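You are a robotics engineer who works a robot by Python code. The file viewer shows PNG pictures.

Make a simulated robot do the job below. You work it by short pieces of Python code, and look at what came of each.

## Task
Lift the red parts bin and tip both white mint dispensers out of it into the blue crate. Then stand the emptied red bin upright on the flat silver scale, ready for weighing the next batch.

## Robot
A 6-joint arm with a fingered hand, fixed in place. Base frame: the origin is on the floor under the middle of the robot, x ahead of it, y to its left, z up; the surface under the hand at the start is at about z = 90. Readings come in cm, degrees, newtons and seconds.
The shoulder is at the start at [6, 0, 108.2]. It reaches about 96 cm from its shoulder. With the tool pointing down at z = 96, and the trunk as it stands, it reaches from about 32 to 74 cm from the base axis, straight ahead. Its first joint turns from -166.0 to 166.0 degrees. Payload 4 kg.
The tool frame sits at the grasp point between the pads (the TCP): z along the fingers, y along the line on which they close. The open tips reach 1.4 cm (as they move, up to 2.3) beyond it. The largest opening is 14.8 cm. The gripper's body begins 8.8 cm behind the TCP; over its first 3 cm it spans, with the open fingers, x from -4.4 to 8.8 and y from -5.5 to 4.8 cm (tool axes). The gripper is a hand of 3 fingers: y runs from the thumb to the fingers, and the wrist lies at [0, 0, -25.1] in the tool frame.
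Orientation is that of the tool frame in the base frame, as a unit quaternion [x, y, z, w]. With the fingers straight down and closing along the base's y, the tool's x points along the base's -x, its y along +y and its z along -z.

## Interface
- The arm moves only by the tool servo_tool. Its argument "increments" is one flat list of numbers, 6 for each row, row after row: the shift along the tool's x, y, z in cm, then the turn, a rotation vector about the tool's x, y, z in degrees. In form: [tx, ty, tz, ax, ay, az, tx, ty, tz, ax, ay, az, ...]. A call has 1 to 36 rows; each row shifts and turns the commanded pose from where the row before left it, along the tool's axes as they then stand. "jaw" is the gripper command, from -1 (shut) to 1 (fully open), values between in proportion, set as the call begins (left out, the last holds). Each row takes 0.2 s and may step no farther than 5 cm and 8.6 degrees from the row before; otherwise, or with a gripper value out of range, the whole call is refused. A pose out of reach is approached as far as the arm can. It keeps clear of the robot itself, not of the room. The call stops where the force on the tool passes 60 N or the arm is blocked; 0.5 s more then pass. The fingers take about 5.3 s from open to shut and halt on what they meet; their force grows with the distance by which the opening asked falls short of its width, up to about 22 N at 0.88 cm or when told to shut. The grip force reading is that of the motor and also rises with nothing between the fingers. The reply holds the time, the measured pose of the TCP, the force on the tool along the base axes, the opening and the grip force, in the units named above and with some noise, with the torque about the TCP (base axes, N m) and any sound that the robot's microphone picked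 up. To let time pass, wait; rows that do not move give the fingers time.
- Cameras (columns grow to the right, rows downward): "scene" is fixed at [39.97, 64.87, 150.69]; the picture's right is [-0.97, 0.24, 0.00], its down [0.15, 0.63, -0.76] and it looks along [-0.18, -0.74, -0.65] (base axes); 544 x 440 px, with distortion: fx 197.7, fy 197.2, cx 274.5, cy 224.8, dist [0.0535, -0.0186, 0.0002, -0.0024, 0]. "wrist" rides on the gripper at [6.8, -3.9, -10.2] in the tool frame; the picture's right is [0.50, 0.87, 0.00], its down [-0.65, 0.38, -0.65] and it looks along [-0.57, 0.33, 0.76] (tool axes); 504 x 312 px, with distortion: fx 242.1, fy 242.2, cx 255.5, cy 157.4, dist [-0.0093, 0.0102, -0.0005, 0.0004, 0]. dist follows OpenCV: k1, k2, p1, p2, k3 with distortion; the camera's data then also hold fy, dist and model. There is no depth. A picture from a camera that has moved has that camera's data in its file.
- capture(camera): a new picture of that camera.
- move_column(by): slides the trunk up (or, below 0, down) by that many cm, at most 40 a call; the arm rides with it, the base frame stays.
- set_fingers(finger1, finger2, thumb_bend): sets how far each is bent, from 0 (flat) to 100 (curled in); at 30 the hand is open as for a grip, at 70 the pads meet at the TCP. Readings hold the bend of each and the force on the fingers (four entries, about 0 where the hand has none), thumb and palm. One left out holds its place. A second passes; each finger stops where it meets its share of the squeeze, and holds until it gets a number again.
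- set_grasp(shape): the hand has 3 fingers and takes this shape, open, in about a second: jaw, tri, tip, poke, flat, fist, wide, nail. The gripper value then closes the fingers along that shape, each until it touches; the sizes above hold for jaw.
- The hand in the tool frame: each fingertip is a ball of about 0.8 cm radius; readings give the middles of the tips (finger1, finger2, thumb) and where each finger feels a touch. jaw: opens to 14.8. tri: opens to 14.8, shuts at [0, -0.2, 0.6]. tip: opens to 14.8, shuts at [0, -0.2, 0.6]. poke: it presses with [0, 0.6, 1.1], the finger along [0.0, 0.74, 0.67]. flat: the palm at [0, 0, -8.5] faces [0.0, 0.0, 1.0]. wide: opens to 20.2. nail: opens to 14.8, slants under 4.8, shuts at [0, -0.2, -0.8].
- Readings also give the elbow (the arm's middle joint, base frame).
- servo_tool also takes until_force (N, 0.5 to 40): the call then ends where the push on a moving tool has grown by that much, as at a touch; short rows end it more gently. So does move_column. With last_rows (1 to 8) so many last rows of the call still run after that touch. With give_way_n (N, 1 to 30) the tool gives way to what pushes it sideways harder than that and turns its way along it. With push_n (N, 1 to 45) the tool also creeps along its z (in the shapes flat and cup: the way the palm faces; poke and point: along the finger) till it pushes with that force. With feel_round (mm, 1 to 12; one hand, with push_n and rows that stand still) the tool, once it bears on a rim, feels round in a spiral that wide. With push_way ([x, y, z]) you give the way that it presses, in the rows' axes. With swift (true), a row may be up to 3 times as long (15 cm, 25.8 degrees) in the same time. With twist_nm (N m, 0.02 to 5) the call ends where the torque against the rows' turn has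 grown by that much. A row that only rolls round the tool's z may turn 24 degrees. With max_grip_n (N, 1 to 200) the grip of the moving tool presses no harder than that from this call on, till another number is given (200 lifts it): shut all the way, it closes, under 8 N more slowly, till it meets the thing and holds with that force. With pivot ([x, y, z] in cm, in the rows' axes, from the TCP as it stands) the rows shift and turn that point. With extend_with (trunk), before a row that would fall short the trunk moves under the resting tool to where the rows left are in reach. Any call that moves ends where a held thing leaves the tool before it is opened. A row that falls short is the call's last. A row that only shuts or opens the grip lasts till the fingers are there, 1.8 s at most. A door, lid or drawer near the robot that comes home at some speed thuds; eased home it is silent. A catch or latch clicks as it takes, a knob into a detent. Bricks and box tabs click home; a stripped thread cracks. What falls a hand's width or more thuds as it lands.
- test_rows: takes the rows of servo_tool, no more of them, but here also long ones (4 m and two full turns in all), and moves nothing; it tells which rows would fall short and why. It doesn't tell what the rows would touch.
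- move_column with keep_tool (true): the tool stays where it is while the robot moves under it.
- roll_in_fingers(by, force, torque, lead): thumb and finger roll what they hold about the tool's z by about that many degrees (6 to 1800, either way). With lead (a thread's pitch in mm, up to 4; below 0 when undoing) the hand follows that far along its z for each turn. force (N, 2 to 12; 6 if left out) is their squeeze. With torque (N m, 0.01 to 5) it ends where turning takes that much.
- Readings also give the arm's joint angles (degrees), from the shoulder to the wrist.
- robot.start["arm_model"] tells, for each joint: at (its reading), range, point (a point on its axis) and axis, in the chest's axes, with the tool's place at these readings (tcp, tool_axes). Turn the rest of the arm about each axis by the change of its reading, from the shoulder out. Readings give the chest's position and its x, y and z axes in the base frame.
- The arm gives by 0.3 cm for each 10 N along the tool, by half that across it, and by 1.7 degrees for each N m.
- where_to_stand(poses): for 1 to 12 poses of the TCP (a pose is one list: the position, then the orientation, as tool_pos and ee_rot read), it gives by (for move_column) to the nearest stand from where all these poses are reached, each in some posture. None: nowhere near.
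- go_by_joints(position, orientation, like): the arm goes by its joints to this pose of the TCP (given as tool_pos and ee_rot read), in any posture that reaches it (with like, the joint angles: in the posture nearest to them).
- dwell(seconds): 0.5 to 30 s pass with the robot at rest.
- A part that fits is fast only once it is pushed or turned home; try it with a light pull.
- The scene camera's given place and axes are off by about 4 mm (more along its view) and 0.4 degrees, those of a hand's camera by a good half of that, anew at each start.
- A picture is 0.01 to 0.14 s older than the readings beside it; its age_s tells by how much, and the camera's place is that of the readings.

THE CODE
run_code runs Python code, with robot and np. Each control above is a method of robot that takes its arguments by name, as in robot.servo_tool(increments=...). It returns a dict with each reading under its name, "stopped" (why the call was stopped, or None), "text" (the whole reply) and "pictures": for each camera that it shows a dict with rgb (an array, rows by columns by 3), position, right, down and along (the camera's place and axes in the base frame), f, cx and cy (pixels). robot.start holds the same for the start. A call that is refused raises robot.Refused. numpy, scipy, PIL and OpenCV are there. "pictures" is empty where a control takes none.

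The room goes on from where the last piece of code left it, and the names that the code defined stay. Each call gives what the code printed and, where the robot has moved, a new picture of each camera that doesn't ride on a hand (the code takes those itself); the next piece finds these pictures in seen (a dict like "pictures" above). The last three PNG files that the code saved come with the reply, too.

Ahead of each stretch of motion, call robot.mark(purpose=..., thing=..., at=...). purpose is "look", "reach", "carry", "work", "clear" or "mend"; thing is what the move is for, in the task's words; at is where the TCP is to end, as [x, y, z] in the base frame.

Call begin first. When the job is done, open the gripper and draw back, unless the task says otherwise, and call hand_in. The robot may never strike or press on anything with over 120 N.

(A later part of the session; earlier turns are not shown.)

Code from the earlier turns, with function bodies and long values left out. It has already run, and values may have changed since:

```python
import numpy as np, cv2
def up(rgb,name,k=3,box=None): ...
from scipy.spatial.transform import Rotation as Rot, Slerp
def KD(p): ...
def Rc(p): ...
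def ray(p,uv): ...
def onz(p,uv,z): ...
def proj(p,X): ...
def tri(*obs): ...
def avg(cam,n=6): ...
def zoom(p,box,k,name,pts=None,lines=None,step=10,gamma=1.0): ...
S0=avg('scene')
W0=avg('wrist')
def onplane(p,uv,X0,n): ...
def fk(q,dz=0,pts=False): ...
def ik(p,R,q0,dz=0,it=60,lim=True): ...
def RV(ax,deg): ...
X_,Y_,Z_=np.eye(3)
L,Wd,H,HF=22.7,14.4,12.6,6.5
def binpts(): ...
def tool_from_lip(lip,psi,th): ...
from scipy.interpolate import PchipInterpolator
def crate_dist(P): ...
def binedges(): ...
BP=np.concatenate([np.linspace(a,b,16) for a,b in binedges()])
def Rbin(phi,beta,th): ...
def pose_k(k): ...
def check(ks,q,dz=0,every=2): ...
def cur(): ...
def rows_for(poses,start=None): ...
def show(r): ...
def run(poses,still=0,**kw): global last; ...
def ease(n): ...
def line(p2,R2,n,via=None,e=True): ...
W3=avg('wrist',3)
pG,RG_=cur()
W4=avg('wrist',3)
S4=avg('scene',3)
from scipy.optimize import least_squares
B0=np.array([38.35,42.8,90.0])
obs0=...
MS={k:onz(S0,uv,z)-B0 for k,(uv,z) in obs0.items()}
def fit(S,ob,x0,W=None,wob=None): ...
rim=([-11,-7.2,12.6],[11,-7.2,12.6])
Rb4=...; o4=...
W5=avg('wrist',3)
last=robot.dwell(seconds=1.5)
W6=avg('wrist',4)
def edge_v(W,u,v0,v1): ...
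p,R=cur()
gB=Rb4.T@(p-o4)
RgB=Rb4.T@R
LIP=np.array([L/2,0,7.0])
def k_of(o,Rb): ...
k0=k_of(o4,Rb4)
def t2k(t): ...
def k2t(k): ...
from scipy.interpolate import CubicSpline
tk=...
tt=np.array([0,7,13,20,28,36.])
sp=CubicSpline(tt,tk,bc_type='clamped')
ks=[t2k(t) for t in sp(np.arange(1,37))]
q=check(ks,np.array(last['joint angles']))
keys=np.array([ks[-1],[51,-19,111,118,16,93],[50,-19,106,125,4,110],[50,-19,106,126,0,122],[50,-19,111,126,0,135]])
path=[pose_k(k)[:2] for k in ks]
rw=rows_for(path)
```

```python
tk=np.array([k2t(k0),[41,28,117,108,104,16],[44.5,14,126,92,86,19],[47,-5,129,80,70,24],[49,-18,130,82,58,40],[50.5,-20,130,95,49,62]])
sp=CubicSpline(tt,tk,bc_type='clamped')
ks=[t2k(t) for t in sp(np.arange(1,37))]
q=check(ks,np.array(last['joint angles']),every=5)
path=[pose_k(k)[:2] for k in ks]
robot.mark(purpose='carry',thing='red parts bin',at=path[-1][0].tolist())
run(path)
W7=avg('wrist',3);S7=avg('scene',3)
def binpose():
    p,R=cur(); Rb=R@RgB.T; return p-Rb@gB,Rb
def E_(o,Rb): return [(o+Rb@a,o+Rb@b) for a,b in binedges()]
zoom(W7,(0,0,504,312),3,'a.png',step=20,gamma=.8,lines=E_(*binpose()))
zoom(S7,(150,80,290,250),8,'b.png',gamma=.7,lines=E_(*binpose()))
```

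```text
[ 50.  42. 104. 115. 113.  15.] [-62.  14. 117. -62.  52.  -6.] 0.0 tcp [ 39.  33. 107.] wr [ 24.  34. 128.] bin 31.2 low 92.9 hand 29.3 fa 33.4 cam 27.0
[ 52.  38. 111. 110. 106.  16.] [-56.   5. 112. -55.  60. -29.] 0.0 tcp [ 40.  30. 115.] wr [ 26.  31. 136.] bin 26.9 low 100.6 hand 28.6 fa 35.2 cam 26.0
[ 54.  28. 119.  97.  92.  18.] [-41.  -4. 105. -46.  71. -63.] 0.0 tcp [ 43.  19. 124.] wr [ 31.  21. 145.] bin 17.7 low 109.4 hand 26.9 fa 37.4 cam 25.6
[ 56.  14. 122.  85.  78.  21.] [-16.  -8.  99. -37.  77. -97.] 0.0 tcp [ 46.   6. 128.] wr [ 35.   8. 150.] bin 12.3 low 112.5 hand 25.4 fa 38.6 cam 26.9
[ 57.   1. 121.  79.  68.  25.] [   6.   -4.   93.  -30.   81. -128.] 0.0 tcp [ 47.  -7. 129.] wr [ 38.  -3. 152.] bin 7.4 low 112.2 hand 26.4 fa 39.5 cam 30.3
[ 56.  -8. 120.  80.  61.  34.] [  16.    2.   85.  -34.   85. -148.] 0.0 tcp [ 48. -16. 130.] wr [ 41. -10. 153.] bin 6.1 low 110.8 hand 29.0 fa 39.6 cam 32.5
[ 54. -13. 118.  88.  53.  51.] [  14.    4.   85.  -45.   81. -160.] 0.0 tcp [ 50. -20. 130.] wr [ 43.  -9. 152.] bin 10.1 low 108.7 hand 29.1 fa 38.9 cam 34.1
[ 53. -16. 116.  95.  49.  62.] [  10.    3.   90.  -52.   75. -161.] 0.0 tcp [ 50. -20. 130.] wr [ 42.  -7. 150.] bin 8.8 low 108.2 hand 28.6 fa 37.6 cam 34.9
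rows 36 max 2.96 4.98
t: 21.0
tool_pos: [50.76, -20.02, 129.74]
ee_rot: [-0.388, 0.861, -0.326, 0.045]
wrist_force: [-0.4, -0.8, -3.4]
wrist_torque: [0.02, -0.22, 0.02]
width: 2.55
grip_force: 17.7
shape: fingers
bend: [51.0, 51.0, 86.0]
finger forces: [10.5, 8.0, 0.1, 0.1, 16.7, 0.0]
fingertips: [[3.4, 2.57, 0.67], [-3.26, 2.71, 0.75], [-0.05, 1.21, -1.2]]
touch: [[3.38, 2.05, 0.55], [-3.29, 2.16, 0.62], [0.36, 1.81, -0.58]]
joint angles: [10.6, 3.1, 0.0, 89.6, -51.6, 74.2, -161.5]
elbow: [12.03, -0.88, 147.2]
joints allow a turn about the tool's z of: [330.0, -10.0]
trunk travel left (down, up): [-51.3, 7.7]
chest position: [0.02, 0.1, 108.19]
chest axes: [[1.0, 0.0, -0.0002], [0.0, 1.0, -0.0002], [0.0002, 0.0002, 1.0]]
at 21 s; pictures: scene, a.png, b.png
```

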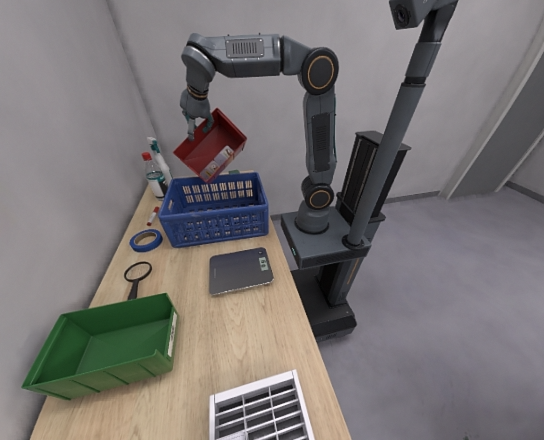

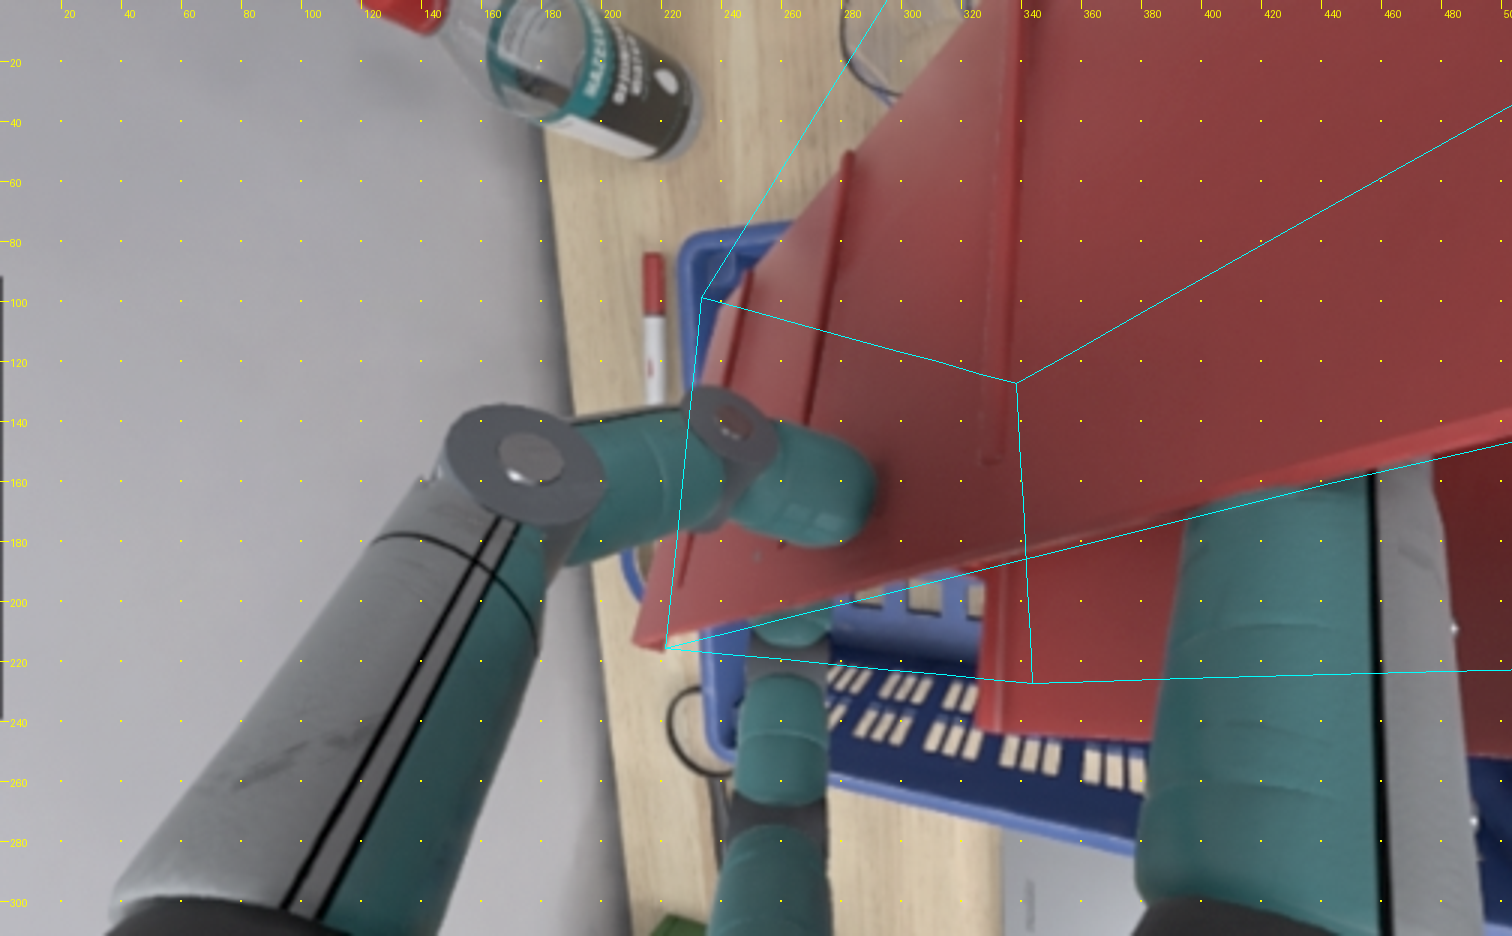

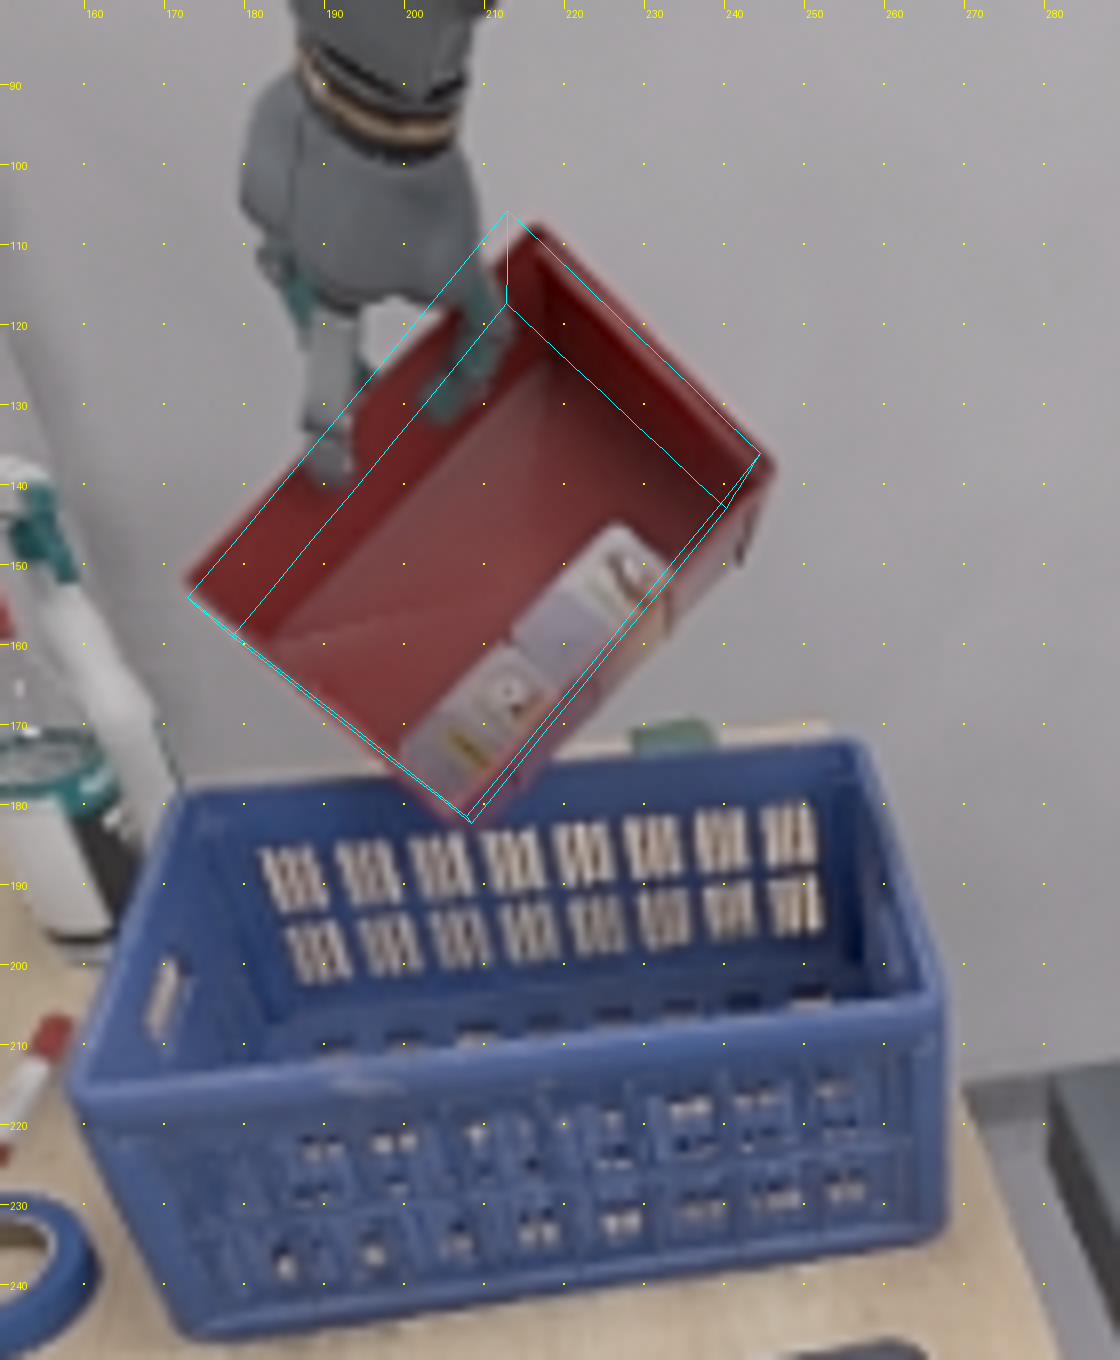

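```python
print(tri((W7,(227.5,79.5)),(S0,(171.5,178))),tri((W7,(235,251.5)),(S0,(158.5,216))))
print(onz(W7,(378,285),106),onz(W7,(280,264),106),onz(W7,(262,74),106))
o,Rb=binpose()
o7,Rb7=fit(S7,{'rb-':(216.5,107.5),'rb+':(246.5,137.5),'rf-':(172.7,152),'rf+':(208.3,183),'fb-':(217.5,123),'ff-':(181.5,160)},np.r_[o,np.degrees(Rot.from_matrix(Rb).as_rotvec())],W7,[([11.3,-7.2,12.6],(210.5,214)),([11.3,7.2,12.6],(332,244)),(rim,(500,141)),(rim,(340,184))])
gB4,RgB4=gB.copy(),RgB.copy()
p,R=cur(); gB=Rb7.T@(p-o7); RgB=Rb7.T@R; k0=k_of(o7,Rb7); print(k0,gB)
for t in last['fingertips']: print(Rb7.T@(p+R@np.array(t)-o7))
keys=np.array([k0,[52.5,-16,114,106,36,76],[52,-16.5,109.5,120,17,94],[52,-16.5,105,126,4,108],[52,-16.5,105,127,-1,120]])
ks=CubicSpline([0,7,13,20,28],keys,bc_type='clamped')(np.arange(1,29))
check(ks,np.array(last['joint angles']))
for k in ks[10::4]:
    _,_,o,Rb=pose_k(k); print('exit',o+Rb@[11.3,4,7],'upper mint',o+Rb@[-2,4,2])
```

```text
(array([ 65.44, -27.81, 107.8 ]), [0.05, 0.05]) (array([ 66.36,   1.08, 107.91]), [0.55, 0.55])
[ 44.46   3.43 106.  ] [ 59.41   3.25 106.  ] [ 60.4  -28.14 106.  ]
fit [ 44.9  -24.7  118.25 -53.92  18.27  37.32] res [-0.6  0.3 -0.7  0.7 -0.8 -0.1 -2.8 -2.  -0.   0.2  0.3 -0.3  2.5  0.3  2.  -0.4 -0.3 -0.1]
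[ 53.44 -14.65 116.27  91.6   50.96  55.83] [ 0.27 -9.18 10.19]
[-2.42 -6.43  8.24]
[ 3.51 -6.56 11.26]
[-0.24 -8.07 11.37]
[ 53. -15. 116.  92.  51.  56.] [  10.    3.   90.  -52.   74. -161.] 0.0 tcp [ 51. -20. 130.] wr [ 43.  -7. 149.] bin 9.9 low 107.7 hand 28.3 fa 37.3 cam 34.7
[ 53. -15. 116.  95.  48.  61.] [   8.    3.   91.  -56.   72. -163.] 0.0 tcp [ 52. -19. 130.] wr [ 43.  -5. 149.] bin 9.0 low 107.8 hand 27.8 fa 36.5 cam 35.4
[ 53. -16. 115. 100.  42.  68.] [   4.    3.   94.  -63.   70. -164.] 0.0 tcp [ 53. -18. 130.] wr [ 43.  -3. 147.] bin 7.6 low 108.0 hand 26.4 fa 34.6 cam 36.1
[ 52. -16. 114. 106.  36.  76.] [  -1.    3.   99.  -71.   68. -164.] 0.0 tcp [ 53. -16. 129.] wr [ 43.   1. 144.] bin 6.1 low 108.2 hand 24.2 fa 31.9 cam 35.6
[ 52. -16. 113. 111.  29.  83.] [  -6.    3.  105.  -81.   68. -161.] 0.0 tcp [ 54. -14. 127.] wr [ 43.   4. 141.] bin 4.8 low 108.3 hand 21.3 fa 28.6 cam 32.8
[ 52. -16. 111. 116.  23.  89.] [ -10.    5.  111.  -90.   69. -158.] 0.0 tcp [ 55. -12. 125.] wr [ 42.   6. 137.] bin 3.9 low 108.2 hand 18.2 fa 25.1 cam 29.5
[ 52. -16. 110. 120.  17.  94.] [ -14.    7.  116.  -99.   72. -154.] 0.0 tcp [ 55. -10. 123.] wr [ 42.   9. 133.] bin 3.3 low 107.0 hand 14.9 fa 21.7 cam 26.2
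[ 52. -17. 108. 123.  12.  98.] [ -17.   11.  120. -107.   76. -151.] 0.0 tcp [ 55.  -9. 120.] wr [ 41.  11. 129.] bin 3.0 low 105.6 hand 11.8 fa 18.6 cam 23.0
[ 52. -17. 106. 125.   8. 102.] [ -19.   15.  123. -113.   81. -148.] 0.0 tcp [ 55.  -8. 118.] wr [ 41.  12. 125.] bin 2.8 low 104.3 hand 9.0 fa 16.0 cam 20.0
[ 52. -17. 105. 126.   5. 106.] [ -21.   19.  125. -118.   87. -145.] 0.0 tcp [ 55.  -7. 116.] wr [ 41.  14. 121.] bin 2.8 low 103.2 hand 6.5 fa 14.0 cam 17.6
[ 52. -16. 105. 126.   3. 110.] [ -23.   23.  126. -123.   93. -144.] 0.0 tcp [ 55.  -6. 115.] wr [ 41.  15. 118.] bin 3.0 low 102.5 hand 4.6 fa 12.7 cam 15.8
[ 52. -16. 105. 127.   1. 114.] [ -24.   27.  127. -127.  100. -144.] 0.0 tcp [ 55.  -5. 114.] wr [ 41.  16. 115.] bin 3.3 low 102.2 hand 3.3 fa 12.0 cam 14.5
[ 52. -16. 105. 127.  -0. 118.] [ -25.   30.  127. -130.  105. -144.] 0.0 tcp [ 55.  -5. 113.] wr [ 41.  17. 113.] bin 3.7 low 102.2 hand 2.5 fa 11.6 cam 13.8
[ 52. -16. 105. 127.  -1. 120.] [ -26.   32.  127. -132.  109. -145.] 0.0 tcp [ 55.  -4. 113.] wr [ 41.  17. 112.] bin 4.1 low 102.1 hand 2.1 fa 11.5 cam 13.5
[ 52. -16. 105. 127.  -1. 120.] [ -26.   32.  127. -132.  109. -145.] 0.0 tcp [ 55.  -4. 113.] wr [ 41.  17. 112.] bin 4.1 low 102.1 hand 2.1 fa 11.5 cam 13.4
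exit [ 48.75 -18.06 109.62] upper mint [ 46.43 -25.02 121.78]
exit [ 48.73 -18.73 107.11] upper mint [ 48.03 -22.83 120.69]
exit [ 48.8  -18.9  105.06] upper mint [ 48.48 -20.55 119.17]
exit [ 48.81 -18.89 104.64] upper mint [ 48.09 -18.32 118.81]
exit [ 48.77 -18.86 105.07] upper mint [ 47.59 -16.94 119.1 ]
at 21 s; pictures: none, as the robot has not moved
```

```python
print('bottom W0',onz(W0,(118,0),90),onz(W0,(102,79),90))
for z in (105,106,107,108):
    print(z,'W0 outer',onz(W0,(79,14),z),'inner',onz(W0,(68,14),z),'| W7 near',onz(W7,(378,285),z),onz(W7,(280,264),z),'far',onz(W7,(262,74),z),'| S',onz(S0,(213,213),z),onz(S0,(213,175),z))
zoom(W7,(200,60,400,312),5,'a.png',gamma=.7)
zoom(W0,(30,0,130,50),12,'b.png',gamma=.7)
```

```text
bottom W0 [46.8   1.57 90.  ] [66.36  1.04 90.  ]
105 W0 outer [ 46.46   1.8  105.  ] inner [ 47.33   0.32 105.  ] | W7 near [ 44.44   4.13 105.  ] [ 59.82   3.95 105.  ] far [ 60.83 -28.33 105.  ] | S [ 48.14   0.01 105.  ] [ 47.69 -32.75 105.  ]
106 W0 outer [ 45.99   2.26 106.  ] inner [ 46.84   0.81 106.  ] | W7 near [ 44.46   3.43 106.  ] [ 59.41   3.25 106.  ] far [ 60.4  -28.14 106.  ] | S [ 47.96   1.43 106.  ] [ 47.52 -30.61 106.  ]
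107 W0 outer [ 45.52   2.72 107.  ] inner [ 46.35   1.31 107.  ] | W7 near [ 44.48   2.73 107.  ] [ 59.01   2.56 107.  ] far [ 59.97 -27.95 107.  ] | S [ 47.78   2.85 107.  ] [ 47.35 -28.48 107.  ]
108 W0 outer [ 45.04   3.18 108.  ] inner [ 45.85   1.8  108.  ] | W7 near [ 44.51   2.03 108.  ] [ 58.61   1.86 108.  ] far [ 59.54 -27.76 108.  ] | S [ 47.6    4.27 108.  ] [ 47.18 -26.34 108.  ]
at 21 s; pictures: a.png, b.png
```

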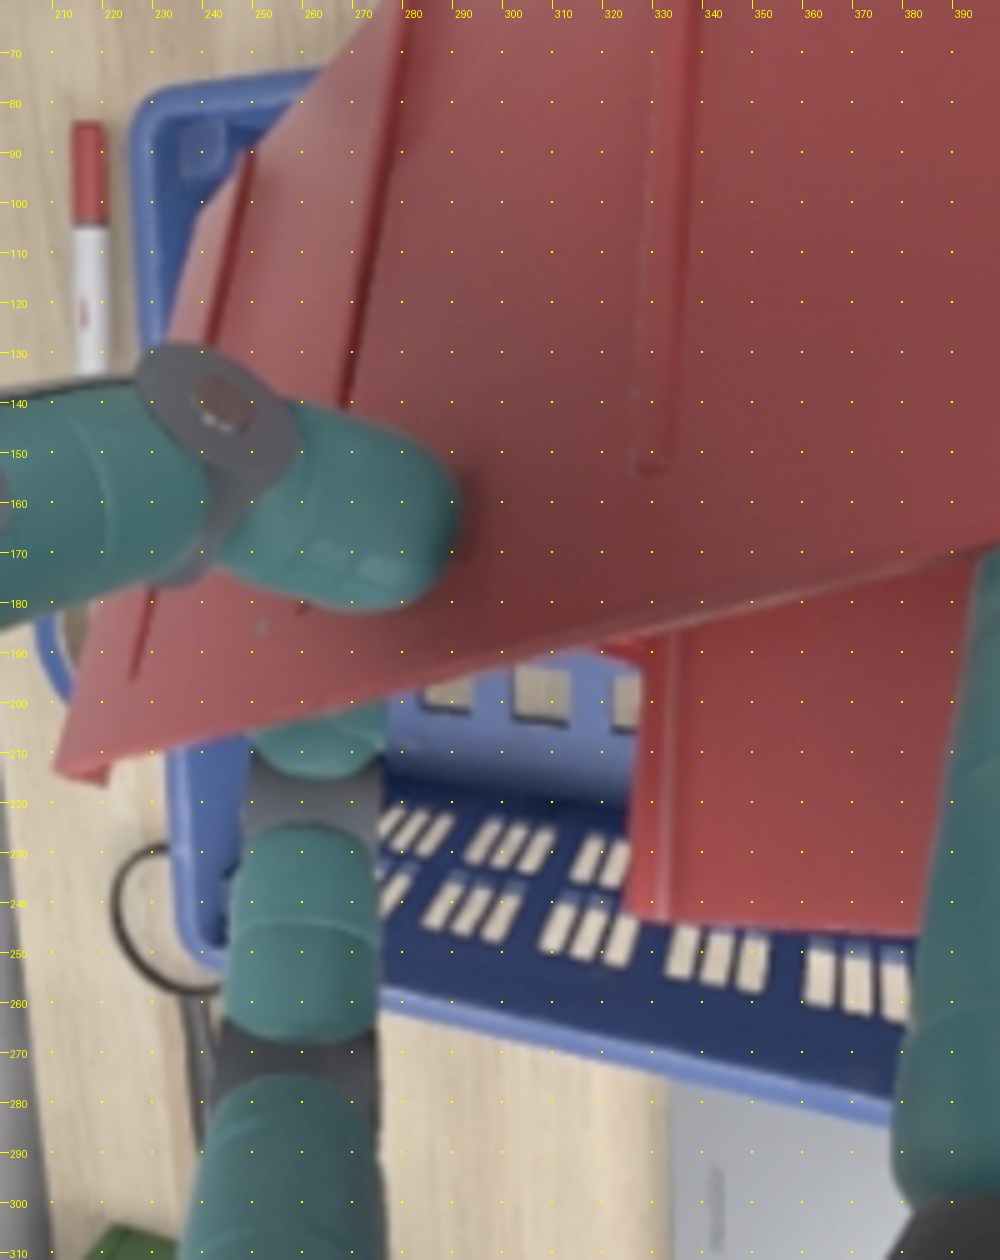

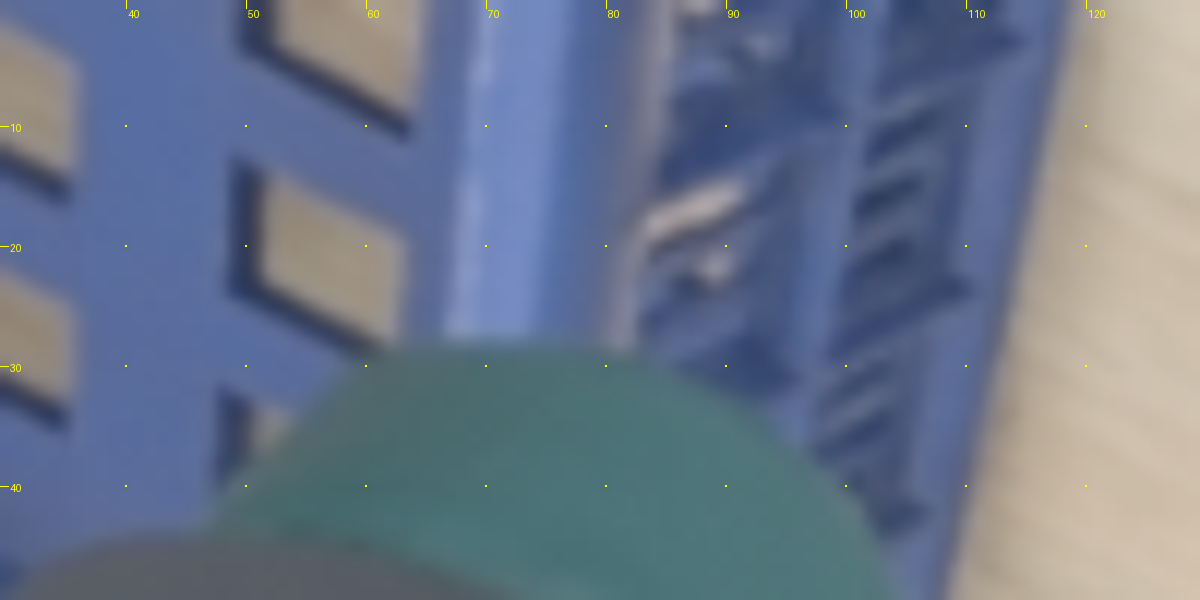

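```python
CR=np.array([[66.4,1.9],[26.8,2.6],[26.2,-27.3],[65.7,-28.0]]); CZ=107.3
keys=np.array([k0,[52.5,-14.6,114.5,106,36,76],[52,-14.5,110,120,17,94],[52,-14.5,106.3,126,4,108],[52,-14.5,106.5,127,-1,120]])
ks=CubicSpline([0,6,12,19,27],keys,bc_type='clamped')(np.arange(1,28))
check(ks,np.array(last['joint angles']),every=3)
path=[pose_k(k)[:2] for k in ks]
tr=robot.test_rows(increments=[float(x) for x in rows_for(path).ravel()])['text']; print(tr)
assert 'every row is in reach' in tr
robot.mark(purpose='work',thing='white mint dispensers into the blue crate',at=path[-1][0].tolist())
run(path,still=2)
W8=avg('wrist',3);S8=avg('scene',3)
zoom(W8,(0,0,504,312),3,'a.png',step=20,gamma=.8,lines=E_(*binpose()))
zoom(S8,(140,100,300,270),8,'b.png',gamma=.7)
```

```text
[ 53. -15. 116.  92.  50.  57.] [  10.    3.   90.  -52.   74. -161.] 0.0 tcp [ 51. -20. 130.] wr [ 43.  -6. 149.] bin 7.1 low 107.7 hand 26.5 fa 36.6 cam 33.3
[ 53. -15. 115.  99.  43.  67.] [   3.    3.   93.  -62.   72. -164.] 0.0 tcp [ 52. -17. 130.] wr [ 43.  -2. 148.] bin 5.8 low 108.2 hand 26.6 fa 34.3 cam 34.8
[ 52. -15. 114. 109.  32.  80.] [  -6.    3.  102.  -77.   71. -163.] 0.0 tcp [ 54. -13. 128.] wr [ 43.   4. 143.] bin 4.0 low 108.8 hand 22.5 fa 29.7 cam 34.0
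[ 52. -15. 112. 116.  23.  89.] [ -13.    5.  110.  -91.   72. -159.] 0.0 tcp [ 55. -10. 125.] wr [ 42.   9. 137.] bin 2.8 low 108.7 hand 17.6 fa 24.4 cam 29.0
[ 52. -14. 109. 121.  15.  96.] [ -18.    9.  117. -102.   77. -155.] 0.0 tcp [ 55.  -7. 122.] wr [ 42.  12. 131.] bin 2.1 low 106.9 hand 12.9 fa 19.6 cam 24.1
[ 52. -14. 107. 124.   8. 102.] [ -22.   15.  121. -111.   83. -151.] 0.0 tcp [ 55.  -6. 119.] wr [ 41.  14. 126.] bin 1.9 low 105.2 hand 8.9 fa 15.9 cam 20.0
[ 52. -14. 106. 126.   4. 108.] [ -25.   20.  123. -118.   92. -149.] 0.0 tcp [ 55.  -4. 116.] wr [ 41.  16. 121.] bin 2.1 low 104.1 hand 5.7 fa 13.4 cam 16.8
[ 52. -15. 106. 127.   1. 114.] [ -27.   26.  124. -125.  101. -148.] 0.0 tcp [ 55.  -3. 115.] wr [ 41.  18. 117.] bin 2.7 low 103.7 hand 3.6 fa 12.0 cam 14.8
[ 52. -15. 106. 127.  -1. 119.] [ -28.   30.  124. -129.  108. -148.] 0.0 tcp [ 55.  -2. 114.] wr [ 41.  19. 114.] bin 3.6 low 103.6 hand 2.5 fa 11.6 cam 13.8
[ 52. -15. 106. 127.  -1. 120.] [ -28.   31.  124. -130.  110. -149.] 0.0 tcp [ 55.  -2. 114.] wr [ 41.  19. 113.] bin 3.8 low 103.6 hand 2.4 fa 11.5 cam 13.6
every row is in reach
fingertips at the last pose, as now bent (base frame): [[52.5, -4.0, 117.7], [52.8, -4.3, 111.0], [52.9, -1.8, 114.3]]
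rows 27 max 1.57 7.18
t: 26.9
tool_pos: [54.52, -2.13, 114.33]
ee_rot: [0.606, -0.341, 0.635, 0.338]
wrist_force: [-0.1, -0.2, -2.9]
mean force: [-0.14, 0.55, -3.11]
wrist_torque: [0.34, -0.16, 0.01]
width: 2.58
grip_force: 19.6
shape: fingers
bend: [51.0, 51.0, 85.0]
finger forces: [11.4, 8.3, 0.1, 0.1, 19.8, 0.0]
fingertips: [[3.38, 2.76, 0.59], [-3.42, 2.62, 0.79], [0.02, 1.34, -1.23]]
touch: [[3.49, 2.23, 0.57], [-3.43, 1.97, 0.65], [-0.31, 1.74, -0.65]]
joint angles: [-28.3, 30.3, 0.0, 124.4, -130.0, 109.4, -149.0]
elbow: [26.36, 10.99, 140.24]
joints allow a turn about the tool's z of: [320.0, -20.0]
trunk travel left (down, up): [-51.3, 7.7]
chest position: [0.05, 0.11, 108.1]
chest axes: [[1.0, 0.0, -0.0005], [0.0, 1.0, -0.0007], [0.0005, 0.0007, 1.0]]
heard: thud, thud
at 27 s; pictures: scene, a.png, b.png
```

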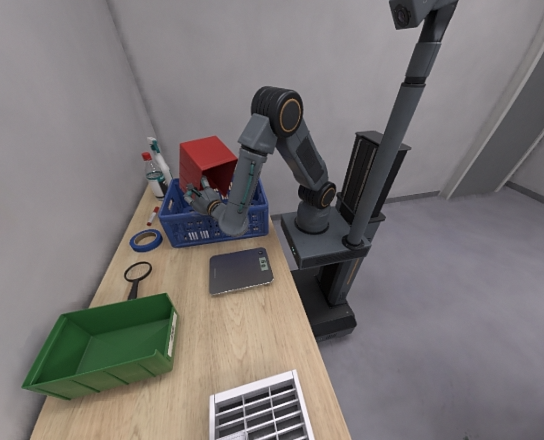

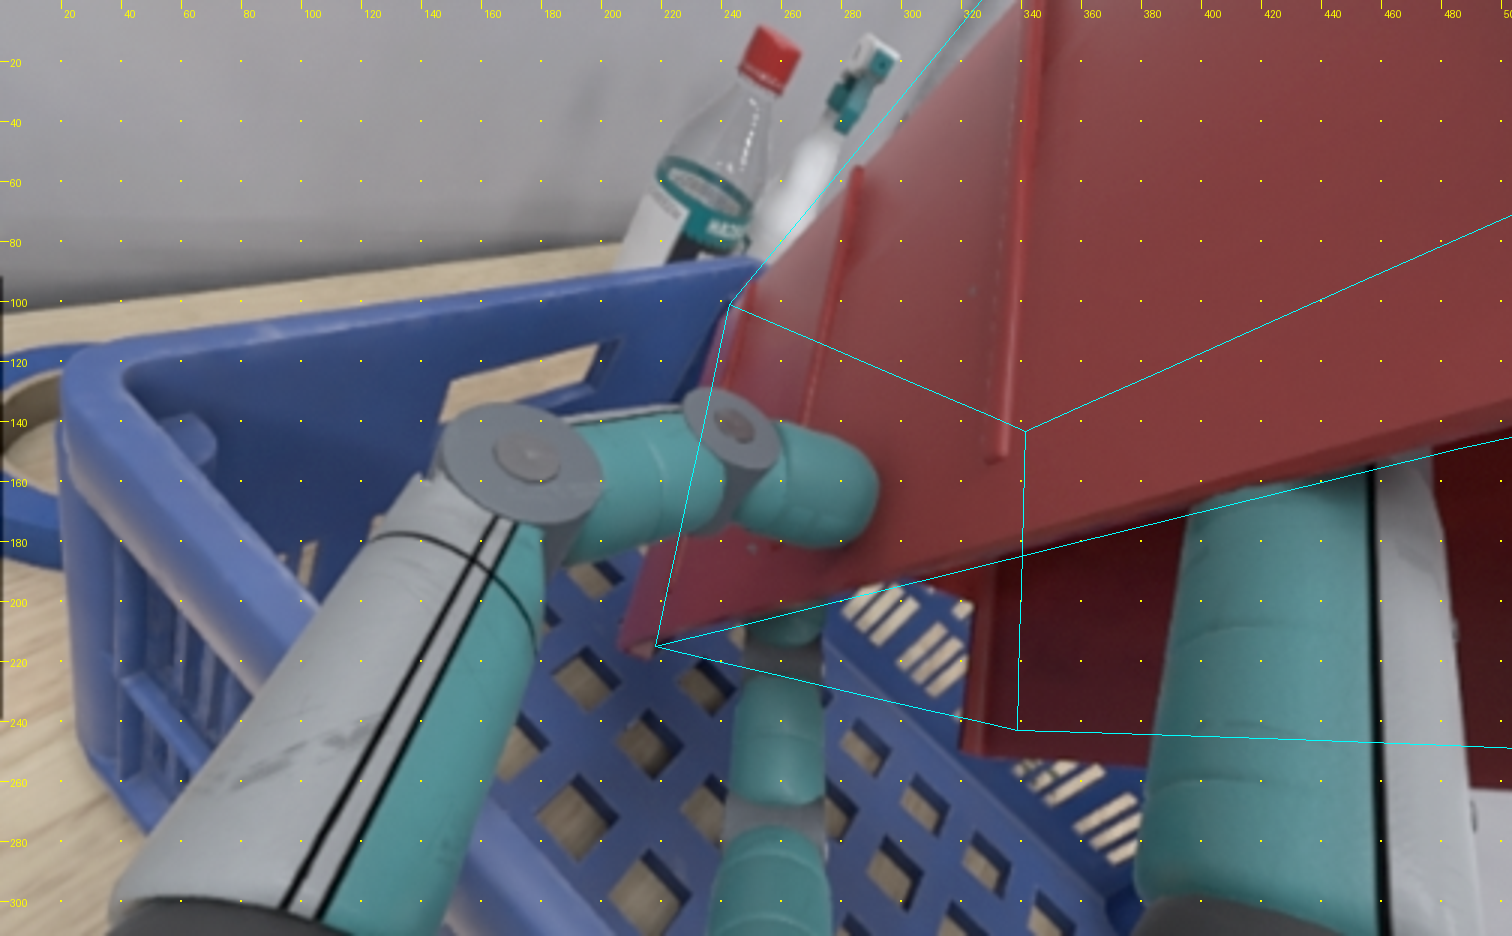

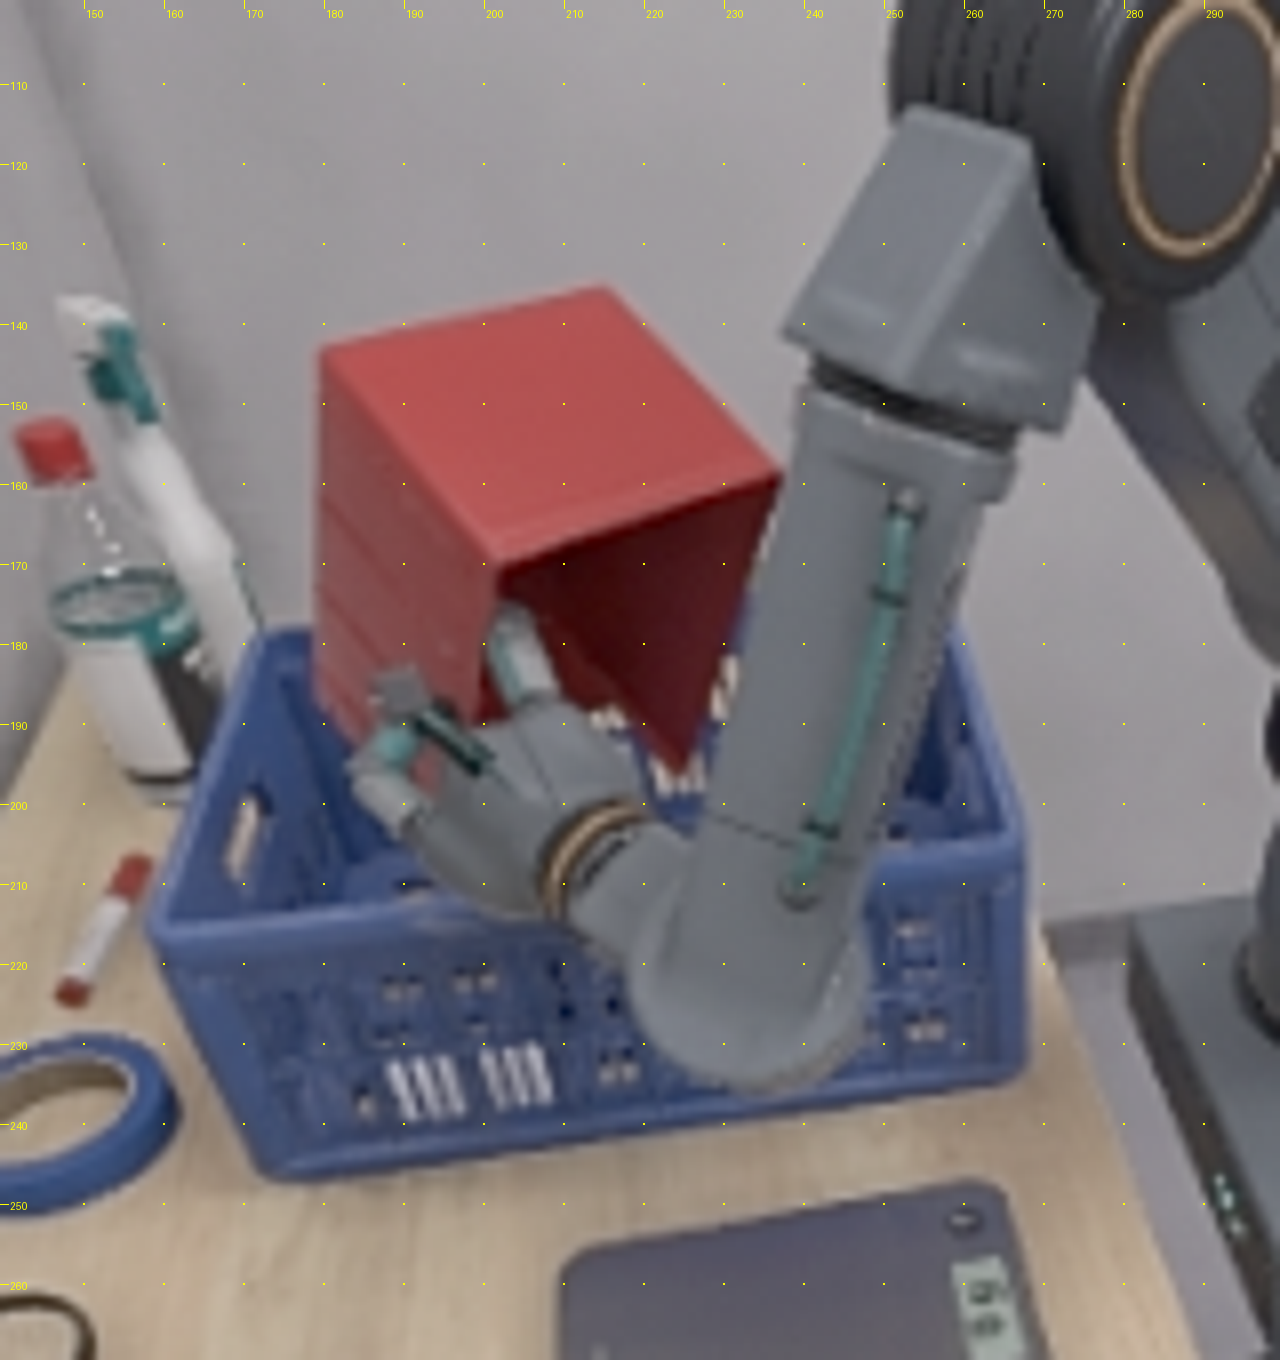

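```python
gB7,RgB7=gB.copy(),RgB.copy()
print('scale corner',tri((W0,(216,82)),(W3,(161,73))),tri((W0,(189,60.5)),(W3,(66,21.5))),tri((W0,(189,60.5)),(S0,(214.5,273))))
print([onz(W3,uv,91.9) for uv in [(171,0),(165,60),(5,0),(140,68)]], onz(W7,(333.5,290),91.9))
HP=np.array([[7,-5.5,-8.8],[8.8,-4,-10],[7.5,-6.2,-12.5],[0,-4.8,-8.8],[0,-4.8,-13.6],[0,-5.2,-3.6],[0,-7.3,-4.4]])
Bp=np.array([44.6,19.0,91.9])
for g,Rr in((gB4,RgB4),(gB7,RgB7)):
    print('tcp',Bp+g); print(Bp+g+HP@Rr.T, crate_dist(Bp+g+HP@Rr.T))
print(np.degrees(Rot.from_matrix(RgB7@RgB4.T).as_rotvec()),np.degrees(Rot.from_matrix(RgB7@RG_.T).as_rotvec()))
print('button',[onz(S0,uv,92.4) for uv in [(257.5,252),(262.5,252),(258.3,257.5),(261,270)]])
```

```text
scale corner (array([52.54, 26.29, 90.87]), [0.26, 0.26]) (array([50.39, 18.45, 91.75]), [0.02, 0.02]) (array([50.17, 18.49, 92.39]), [0.05, 0.05])
[array([40.8 , 27.18, 91.9 ]), array([47.89, 27.16, 91.9 ]), array([51.8, 13.5, 91.9]), array([51.74, 24.8 , 91.9 ])] [52.84 16.78 91.9 ]
tcp [ 44.43  10.41 101.71]
[[ 33.72   4.79 104.91]
 [ 31.65   6.35 105.4 ]
 [ 31.43   3.64 107.72]
 [ 39.86   4.43 108.33]
 [ 37.52   3.73 112.46]
 [ 42.37   4.8  103.77]
 [ 41.85   2.63 104.04]] [2.26 3.79 1.16 2.26 5.31 2.42 0.24]
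tcp [ 44.87   9.82 102.09]
[[ 34.56   4.   106.17]
 [ 32.42   5.48 106.52]
 [ 32.4    3.06 109.15]
 [ 40.77   4.41 109.47]
 [ 38.54   4.06 113.7 ]
 [ 43.18   4.38 104.84]
 [ 42.8    2.23 105.37]] [1.48 2.93 1.92 2.95 6.61 2.01 0.  ]
[-6.76  1.11  3.43] [6.12 7.85 1.17]
button [array([33.87, 12.45, 92.4 ]), array([31.97, 12.92, 92.4 ]), array([34.06, 15.28, 92.4 ]), array([34.15, 21.23, 92.4 ])]
at 27 s; pictures: none, as the robot has not moved
```

```python
Bp=np.array([44.8,19.2,91.8]); Rbp=RV(Z_,-2); Pplace=Bp+Rbp@gB7; Rplace=Rbp@RgB7
k0=k_of(*binpose()); print(k0,Pplace)
tk=np.array([k2t(k0),[54,0,122.5,125,3,110],[52,9,129,116,22,88],[48.5,15,127,92,50,52],[45.6,14,117,70,64,15],np.r_[Pplace+[0,1.2,6],64,66,0]])
sp=CubicSpline([0,7,14,22,29,36],tk,bc_type='clamped')
ks=[t2k(t) for t in sp(np.arange(1,37))]
q=check(ks,np.array(last['joint angles']),every=2)
path=[pose_k(k)[:2] for k in ks]; rw=rows_for(path); print(np.linalg.norm(rw[:,:3],axis=1),np.linalg.norm(rw[:,3:],axis=1))
print(robot.test_rows(increments=[float(x) for x in rw.ravel()])['text'])
```

```text
[ 51.94 -14.32 106.46 127.32  -1.35 119.58] [ 44.75  10.01 101.99]
[ 52. -14. 107. 127.  -1. 119.] [ -29.   30.  124. -130.  109. -149.] 0.0 tcp [ 55.  -2. 115.] wr [ 41.  19. 114.] bin 4.0 low 103.8 hand 2.7 fa 11.8 cam 14.0
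[ 52. -14. 108. 127.  -1. 118.] [ -29.   27.  123. -127.  107. -152.] 0.0 tcp [ 54.  -2. 116.] wr [ 41.  19. 116.] bin 5.0 low 105.6 hand 4.8 fa 13.2 cam 16.0
[ 51. -13. 111. 126.   0. 114.] [ -30.   22.  121. -122.  104. -158.] 0.0 tcp [ 54.  -1. 119.] wr [ 41.  20. 121.] bin 5.0 low 108.2 hand 8.2 fa 16.1 cam 19.4
[ 51. -11. 113. 125.   3. 110.] [ -31.   17.  116. -116.  101. -164.] 0.0 tcp [ 54.   0. 122.] wr [ 41.  21. 126.] bin 4.7 low 110.5 hand 12.3 fa 20.3 cam 23.4
[ 50.  -7. 114. 123.   7. 105.] [ -34.   14.  110. -109.  100. -169.] 0.0 tcp [ 54.   2. 125.] wr [ 40.  23. 131.] bin 6.1 low 111.9 hand 16.2 fa 25.1 cam 27.4
[ 50.  -3. 115. 121.  12.  99.] [ -36.   13.  103. -103.  102. -172.] 0.006 tcp [ 53.   5. 127.] wr [ 40.  25. 135.] bin 6.0 low 112.6 hand 19.8 fa 29.9 cam 30.8
[ 49.   2. 115. 118.  19.  92.] [ -38.   13.   95.  -97.  105. -172.] 0.022 tcp [ 52.   8. 129.] wr [ 40.  27. 139.] bin 5.5 low 112.7 hand 23.0 fa 33.7 cam 33.4
[ 49.   7. 115. 114.  26.  84.] [ -39.   13.   89.  -92.  108. -171.] 0.0 tcp [ 52.  10. 129.] wr [ 40.  28. 143.] bin 4.2 low 111.3 hand 25.4 fa 35.7 cam 35.0
[ 49.  12. 115. 108.  33.  76.] [ -40.   14.   83.  -87.  111. -165.] 0.0 tcp [ 51.  12. 129.] wr [ 40.  29. 145.] bin 3.0 low 109.4 hand 27.0 fa 36.6 cam 35.5
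[ 49.  16. 114. 102.  40.  67.] [ -40.   14.   80.  -81.  112. -156.] 0.0 tcp [ 50.  14. 129.] wr [ 40.  29. 147.] bin 7.2 low 107.5 hand 27.7 fa 37.0 cam 34.8
[ 50.  20. 114.  96.  47.  57.] [ -39.   13.   80.  -74.  110. -142.] 0.0 tcp [ 49.  15. 128.] wr [ 40.  28. 148.] bin 10.2 low 105.9 hand 27.4 fa 37.2 cam 33.0
[ 52.  22. 114.  88.  53.  47.] [ -37.   11.   83.  -64.  104. -125.] 0.0 tcp [ 48.  15. 126.] wr [ 40.  26. 147.] bin 12.0 low 104.6 hand 26.2 fa 37.1 cam 30.1
[ 53.  24. 113.  81.  58.  35.] [ -35.    8.   90.  -54.   93. -108.] 0.0 tcp [ 47.  15. 123.] wr [ 39.  23. 146.] bin 10.9 low 103.7 hand 23.9 fa 36.5 cam 26.4
[ 54.  24. 112.  75.  61.  24.] [-32.   4. 100. -45.  79. -91.] 0.0 tcp [ 46.  15. 120.] wr [ 38.  20. 144.] bin 9.4 low 103.0 hand 20.7 fa 34.2 cam 21.9
[ 55.  23. 111.  70.  64.  15.] [-29.   0. 110. -37.  64. -77.] 0.0 tcp [ 46.  14. 117.] wr [ 36.  17. 140.] bin 9.9 low 102.1 hand 16.9 fa 29.7 cam 17.2
[ 56.  22. 108.  67.  65.   8.] [-26.  -2. 120. -31.  48. -67.] 0.0 tcp [ 45.  13. 113.] wr [ 35.  14. 136.] bin 10.9 low 100.7 hand 12.9 fa 25.0 cam 12.5
[ 56.  21. 106.  65.  66.   3.] [-23.  -2. 128. -26.  35. -62.] 0.0 tcp [ 45.  12. 110.] wr [ 34.  11. 133.] bin 11.1 low 99.1 hand 9.4 fa 20.8 cam 8.5
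[ 56.  20. 105.  64.  66.   0.] [-20.  -2. 132. -23.  28. -60.] 0.0 tcp [ 45.  11. 108.] wr [ 33.  10. 130.] bin 10.7 low 98.0 hand 7.3 fa 18.3 cam 6.1
[ 56.  20. 105.  64.  66.   0.] [-20.  -2. 132. -23.  27. -60.] 0.0 tcp [ 45.  11. 108.] wr [ 33.  10. 130.] bin 10.7 low 97.8 hand 7.0 fa 18.0 cam 5.7
[0.27 0.75 1.12 1.4  1.58 1.69 1.72 1.72 1.72 1.72 1.7  1.65 1.57 1.45 1.3  1.16 1.03 0.94 0.88 0.87 0.92 1.01 1.13 1.27 1.4  1.53 1.65 1.75 1.84 1.91 1.89
 1.77 1.56 1.24 0.82 0.29] [0.24 0.69 1.11 1.52 1.91 2.3  2.69 3.09 3.48 3.87 4.25 4.63 5.01 5.4  5.79 6.18 6.55 6.89 7.2  7.47 7.7  7.89 8.01 8.   7.84 7.52 7.05 6.43 5.65 4.77 3.91
 3.11 2.36 1.65 0.97 0.32]
every row is in reach
fingertips at the last pose, as now bent (base frame): [[42.3, 14.1, 106.1], [48.3, 13.5, 109.1], [44.3, 12.4, 109.1]]
at 27 s; pictures: scene
```

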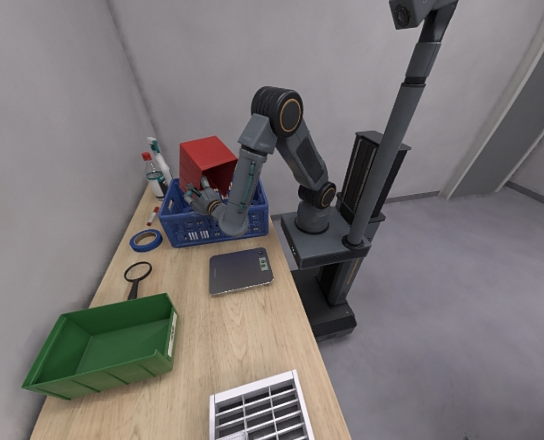

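```python
tk=np.array([k2t(k0),[54,-1,122.5,125,9,105],[52,7,130.5,114,30,80],[48.5,14,127,91,54,46],[45.6,13.8,117,70,64,13],np.r_[Pplace+[0,1.2,6],64,66,0]])
sp=CubicSpline([0,7,14,22,29,36],tk,bc_type='clamped')
ks=[t2k(t) for t in sp(np.arange(1,37))]
q=check(ks,np.array(last['joint angles']),every=3)
dmin=min(crate_dist(pose_k(k)[2]+BP@pose_k(k)[3].T).min() for k in ks); print(dmin)
path=[pose_k(k)[:2] for k in ks]
tr=robot.test_rows(increments=[float(x) for x in rows_for(path).ravel()])['text']
assert 'every row is in reach' in tr and dmin>2.5
robot.mark(purpose='carry',thing='emptied red bin onto the silver scale',at=path[-1][0].tolist())
run(path,still=2)
W9=avg('wrist',3);S9=avg('scene',4)
zoom(W9,(0,0,504,312),3,'a.png',step=20,gamma=.8,lines=E_(*binpose()))
zoom(S9,(160,180,300,310),9,'b.png',gamma=.7)
```

```text
[ 52. -14. 107. 127.  -1. 119.] [ -29.   30.  124. -129.  109. -149.] 0.0 tcp [ 55.  -2. 115.] wr [ 41.  19. 114.] bin 3.9 low 103.8 hand 2.7 fa 11.8 cam 14.0
[ 52. -13. 109. 127.   2. 114.] [ -29.   22.  123. -123.  101. -151.] 0.0 tcp [ 54.  -2. 118.] wr [ 40.  19. 119.] bin 4.9 low 106.0 hand 6.4 fa 14.3 cam 17.7
[ 52. -10. 111. 125.   9. 105.] [ -29.   13.  117. -111.   92. -158.] 0.0 tcp [ 54.  -1. 122.] wr [ 40.  19. 128.] bin 4.3 low 108.8 hand 12.7 fa 20.6 cam 23.9
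[ 51.  -5. 114. 121.  17.  95.] [ -31.    9.  106.  -98.   92. -166.] 0.0 tcp [ 53.   2. 127.] wr [ 40.  21. 137.] bin 5.6 low 111.3 hand 19.0 fa 28.5 cam 30.1
[ 50.   3. 116. 116.  27.  84.] [ -34.    9.   94.  -88.   98. -169.] 0.0 tcp [ 52.   6. 130.] wr [ 40.  23. 143.] bin 5.1 low 111.7 hand 24.1 fa 35.1 cam 34.4
[ 50.  10. 116. 109.  37.  72.] [ -36.   10.   84.  -82.  105. -163.] 0.0 tcp [ 51.   9. 131.] wr [ 40.  24. 148.] bin 2.9 low 109.9 hand 27.1 fa 37.1 cam 35.7
[ 51.  17. 116. 101.  46.  60.] [ -36.   11.   81.  -74.  107. -149.] 0.0 tcp [ 50.  12. 130.] wr [ 40.  25. 149.] bin 8.2 low 107.7 hand 27.7 fa 37.6 cam 34.2
[ 52.  21. 115.  91.  54.  46.] [ -35.   10.   84.  -64.  102. -128.] 0.0 tcp [ 48.  14. 127.] wr [ 40.  24. 148.] bin 11.5 low 105.7 hand 26.3 fa 37.4 cam 30.6
[ 54.  24. 114.  81.  60.  31.] [ -33.    6.   93.  -50.   89. -104.] 0.0 tcp [ 47.  15. 123.] wr [ 39.  21. 146.] bin 10.5 low 104.4 hand 23.2 fa 36.3 cam 25.4
[ 55.  24. 112.  72.  63.  17.] [-29.   1. 106. -38.  69. -83.] 0.0 tcp [ 46.  14. 119.] wr [ 37.  17. 142.] bin 9.4 low 103.3 hand 18.5 fa 31.5 cam 19.0
[ 56.  22. 109.  67.  65.   7.] [-25.  -2. 121. -29.  47. -68.] 0.0 tcp [ 45.  13. 113.] wr [ 35.  13. 136.] bin 10.9 low 101.0 hand 12.8 fa 24.7 cam 12.2
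[ 56.  20. 106.  64.  66.   1.] [-21.  -2. 130. -24.  30. -61.] 0.0 tcp [ 45.  12. 109.] wr [ 33.  10. 131.] bin 10.9 low 98.5 hand 8.1 fa 19.3 cam 7.0
[ 56.  20. 105.  64.  66.  -0.] [-20.  -2. 132. -23.  27. -60.] 0.0 tcp [ 45.  11. 108.] wr [ 33.  10. 130.] bin 10.7 low 97.8 hand 7.0 fa 18.0 cam 5.7
2.8782312636900635
rows 36 max 1.87 7.13
Traceback (most recent call last):
  File "code23", line 11, in <module>
    run(path,still=2)
    ~~~^^^^^^^^^^^^^^
  File "code8", line 15, in run
    last=robot.servo_tool(increments=[float(x) for x in rows.ravel()],**kw); print(last['text']); return last
Refused: increments must be a list of 6 to 216 entries
at 27 s; pictures: scene
```

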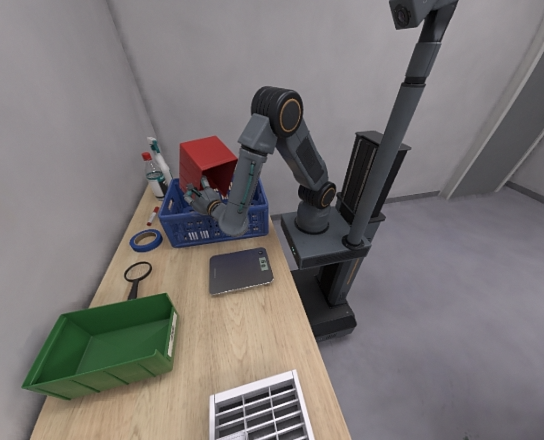

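```python
run(path)
W9=avg('wrist',3);S9=avg('scene',4)
zoom(W9,(0,0,504,312),3,'a.png',step=20,gamma=.8,lines=E_(*binpose()))
zoom(S9,(160,180,300,310),9,'b.png',gamma=.7)
```

```text
rows 36 max 1.87 7.13
t: 34.9
tool_pos: [44.99, 11.22, 107.88]
ee_rot: [0.028, 0.97, 0.031, 0.241]
wrist_force: [0.7, -0.8, -3.5]
wrist_torque: [-0.23, 0.0, 0.01]
width: 2.44
grip_force: 18.7
shape: fingers
bend: [53.0, 51.0, 85.0]
finger forces: [8.0, 10.6, 0.0, 0.1, 18.6, 0.1]
fingertips: [[3.31, 2.23, 0.54], [-3.33, 2.92, 0.71], [-0.06, 1.27, -1.25]]
touch: [[4.99, 2.26, -5.01], [-3.65, 2.53, 0.27], [0.56, 1.77, -0.47]]
joint angles: [-20.1, -1.5, 0.0, 132.1, -24.1, 26.6, -58.9]
elbow: [8.47, 1.27, 147.42]
joints allow a turn about the tool's z of: [230.0, -110.0]
trunk travel left (down, up): [-51.3, 7.7]
chest position: [0.0, 0.09, 108.1]
chest axes: [[1.0, 0.0, -0.0001], [0.0, 1.0, -0.0006], [0.0001, 0.0006, 1.0]]
at 35 s; pictures: scene, a.png, b.png
```

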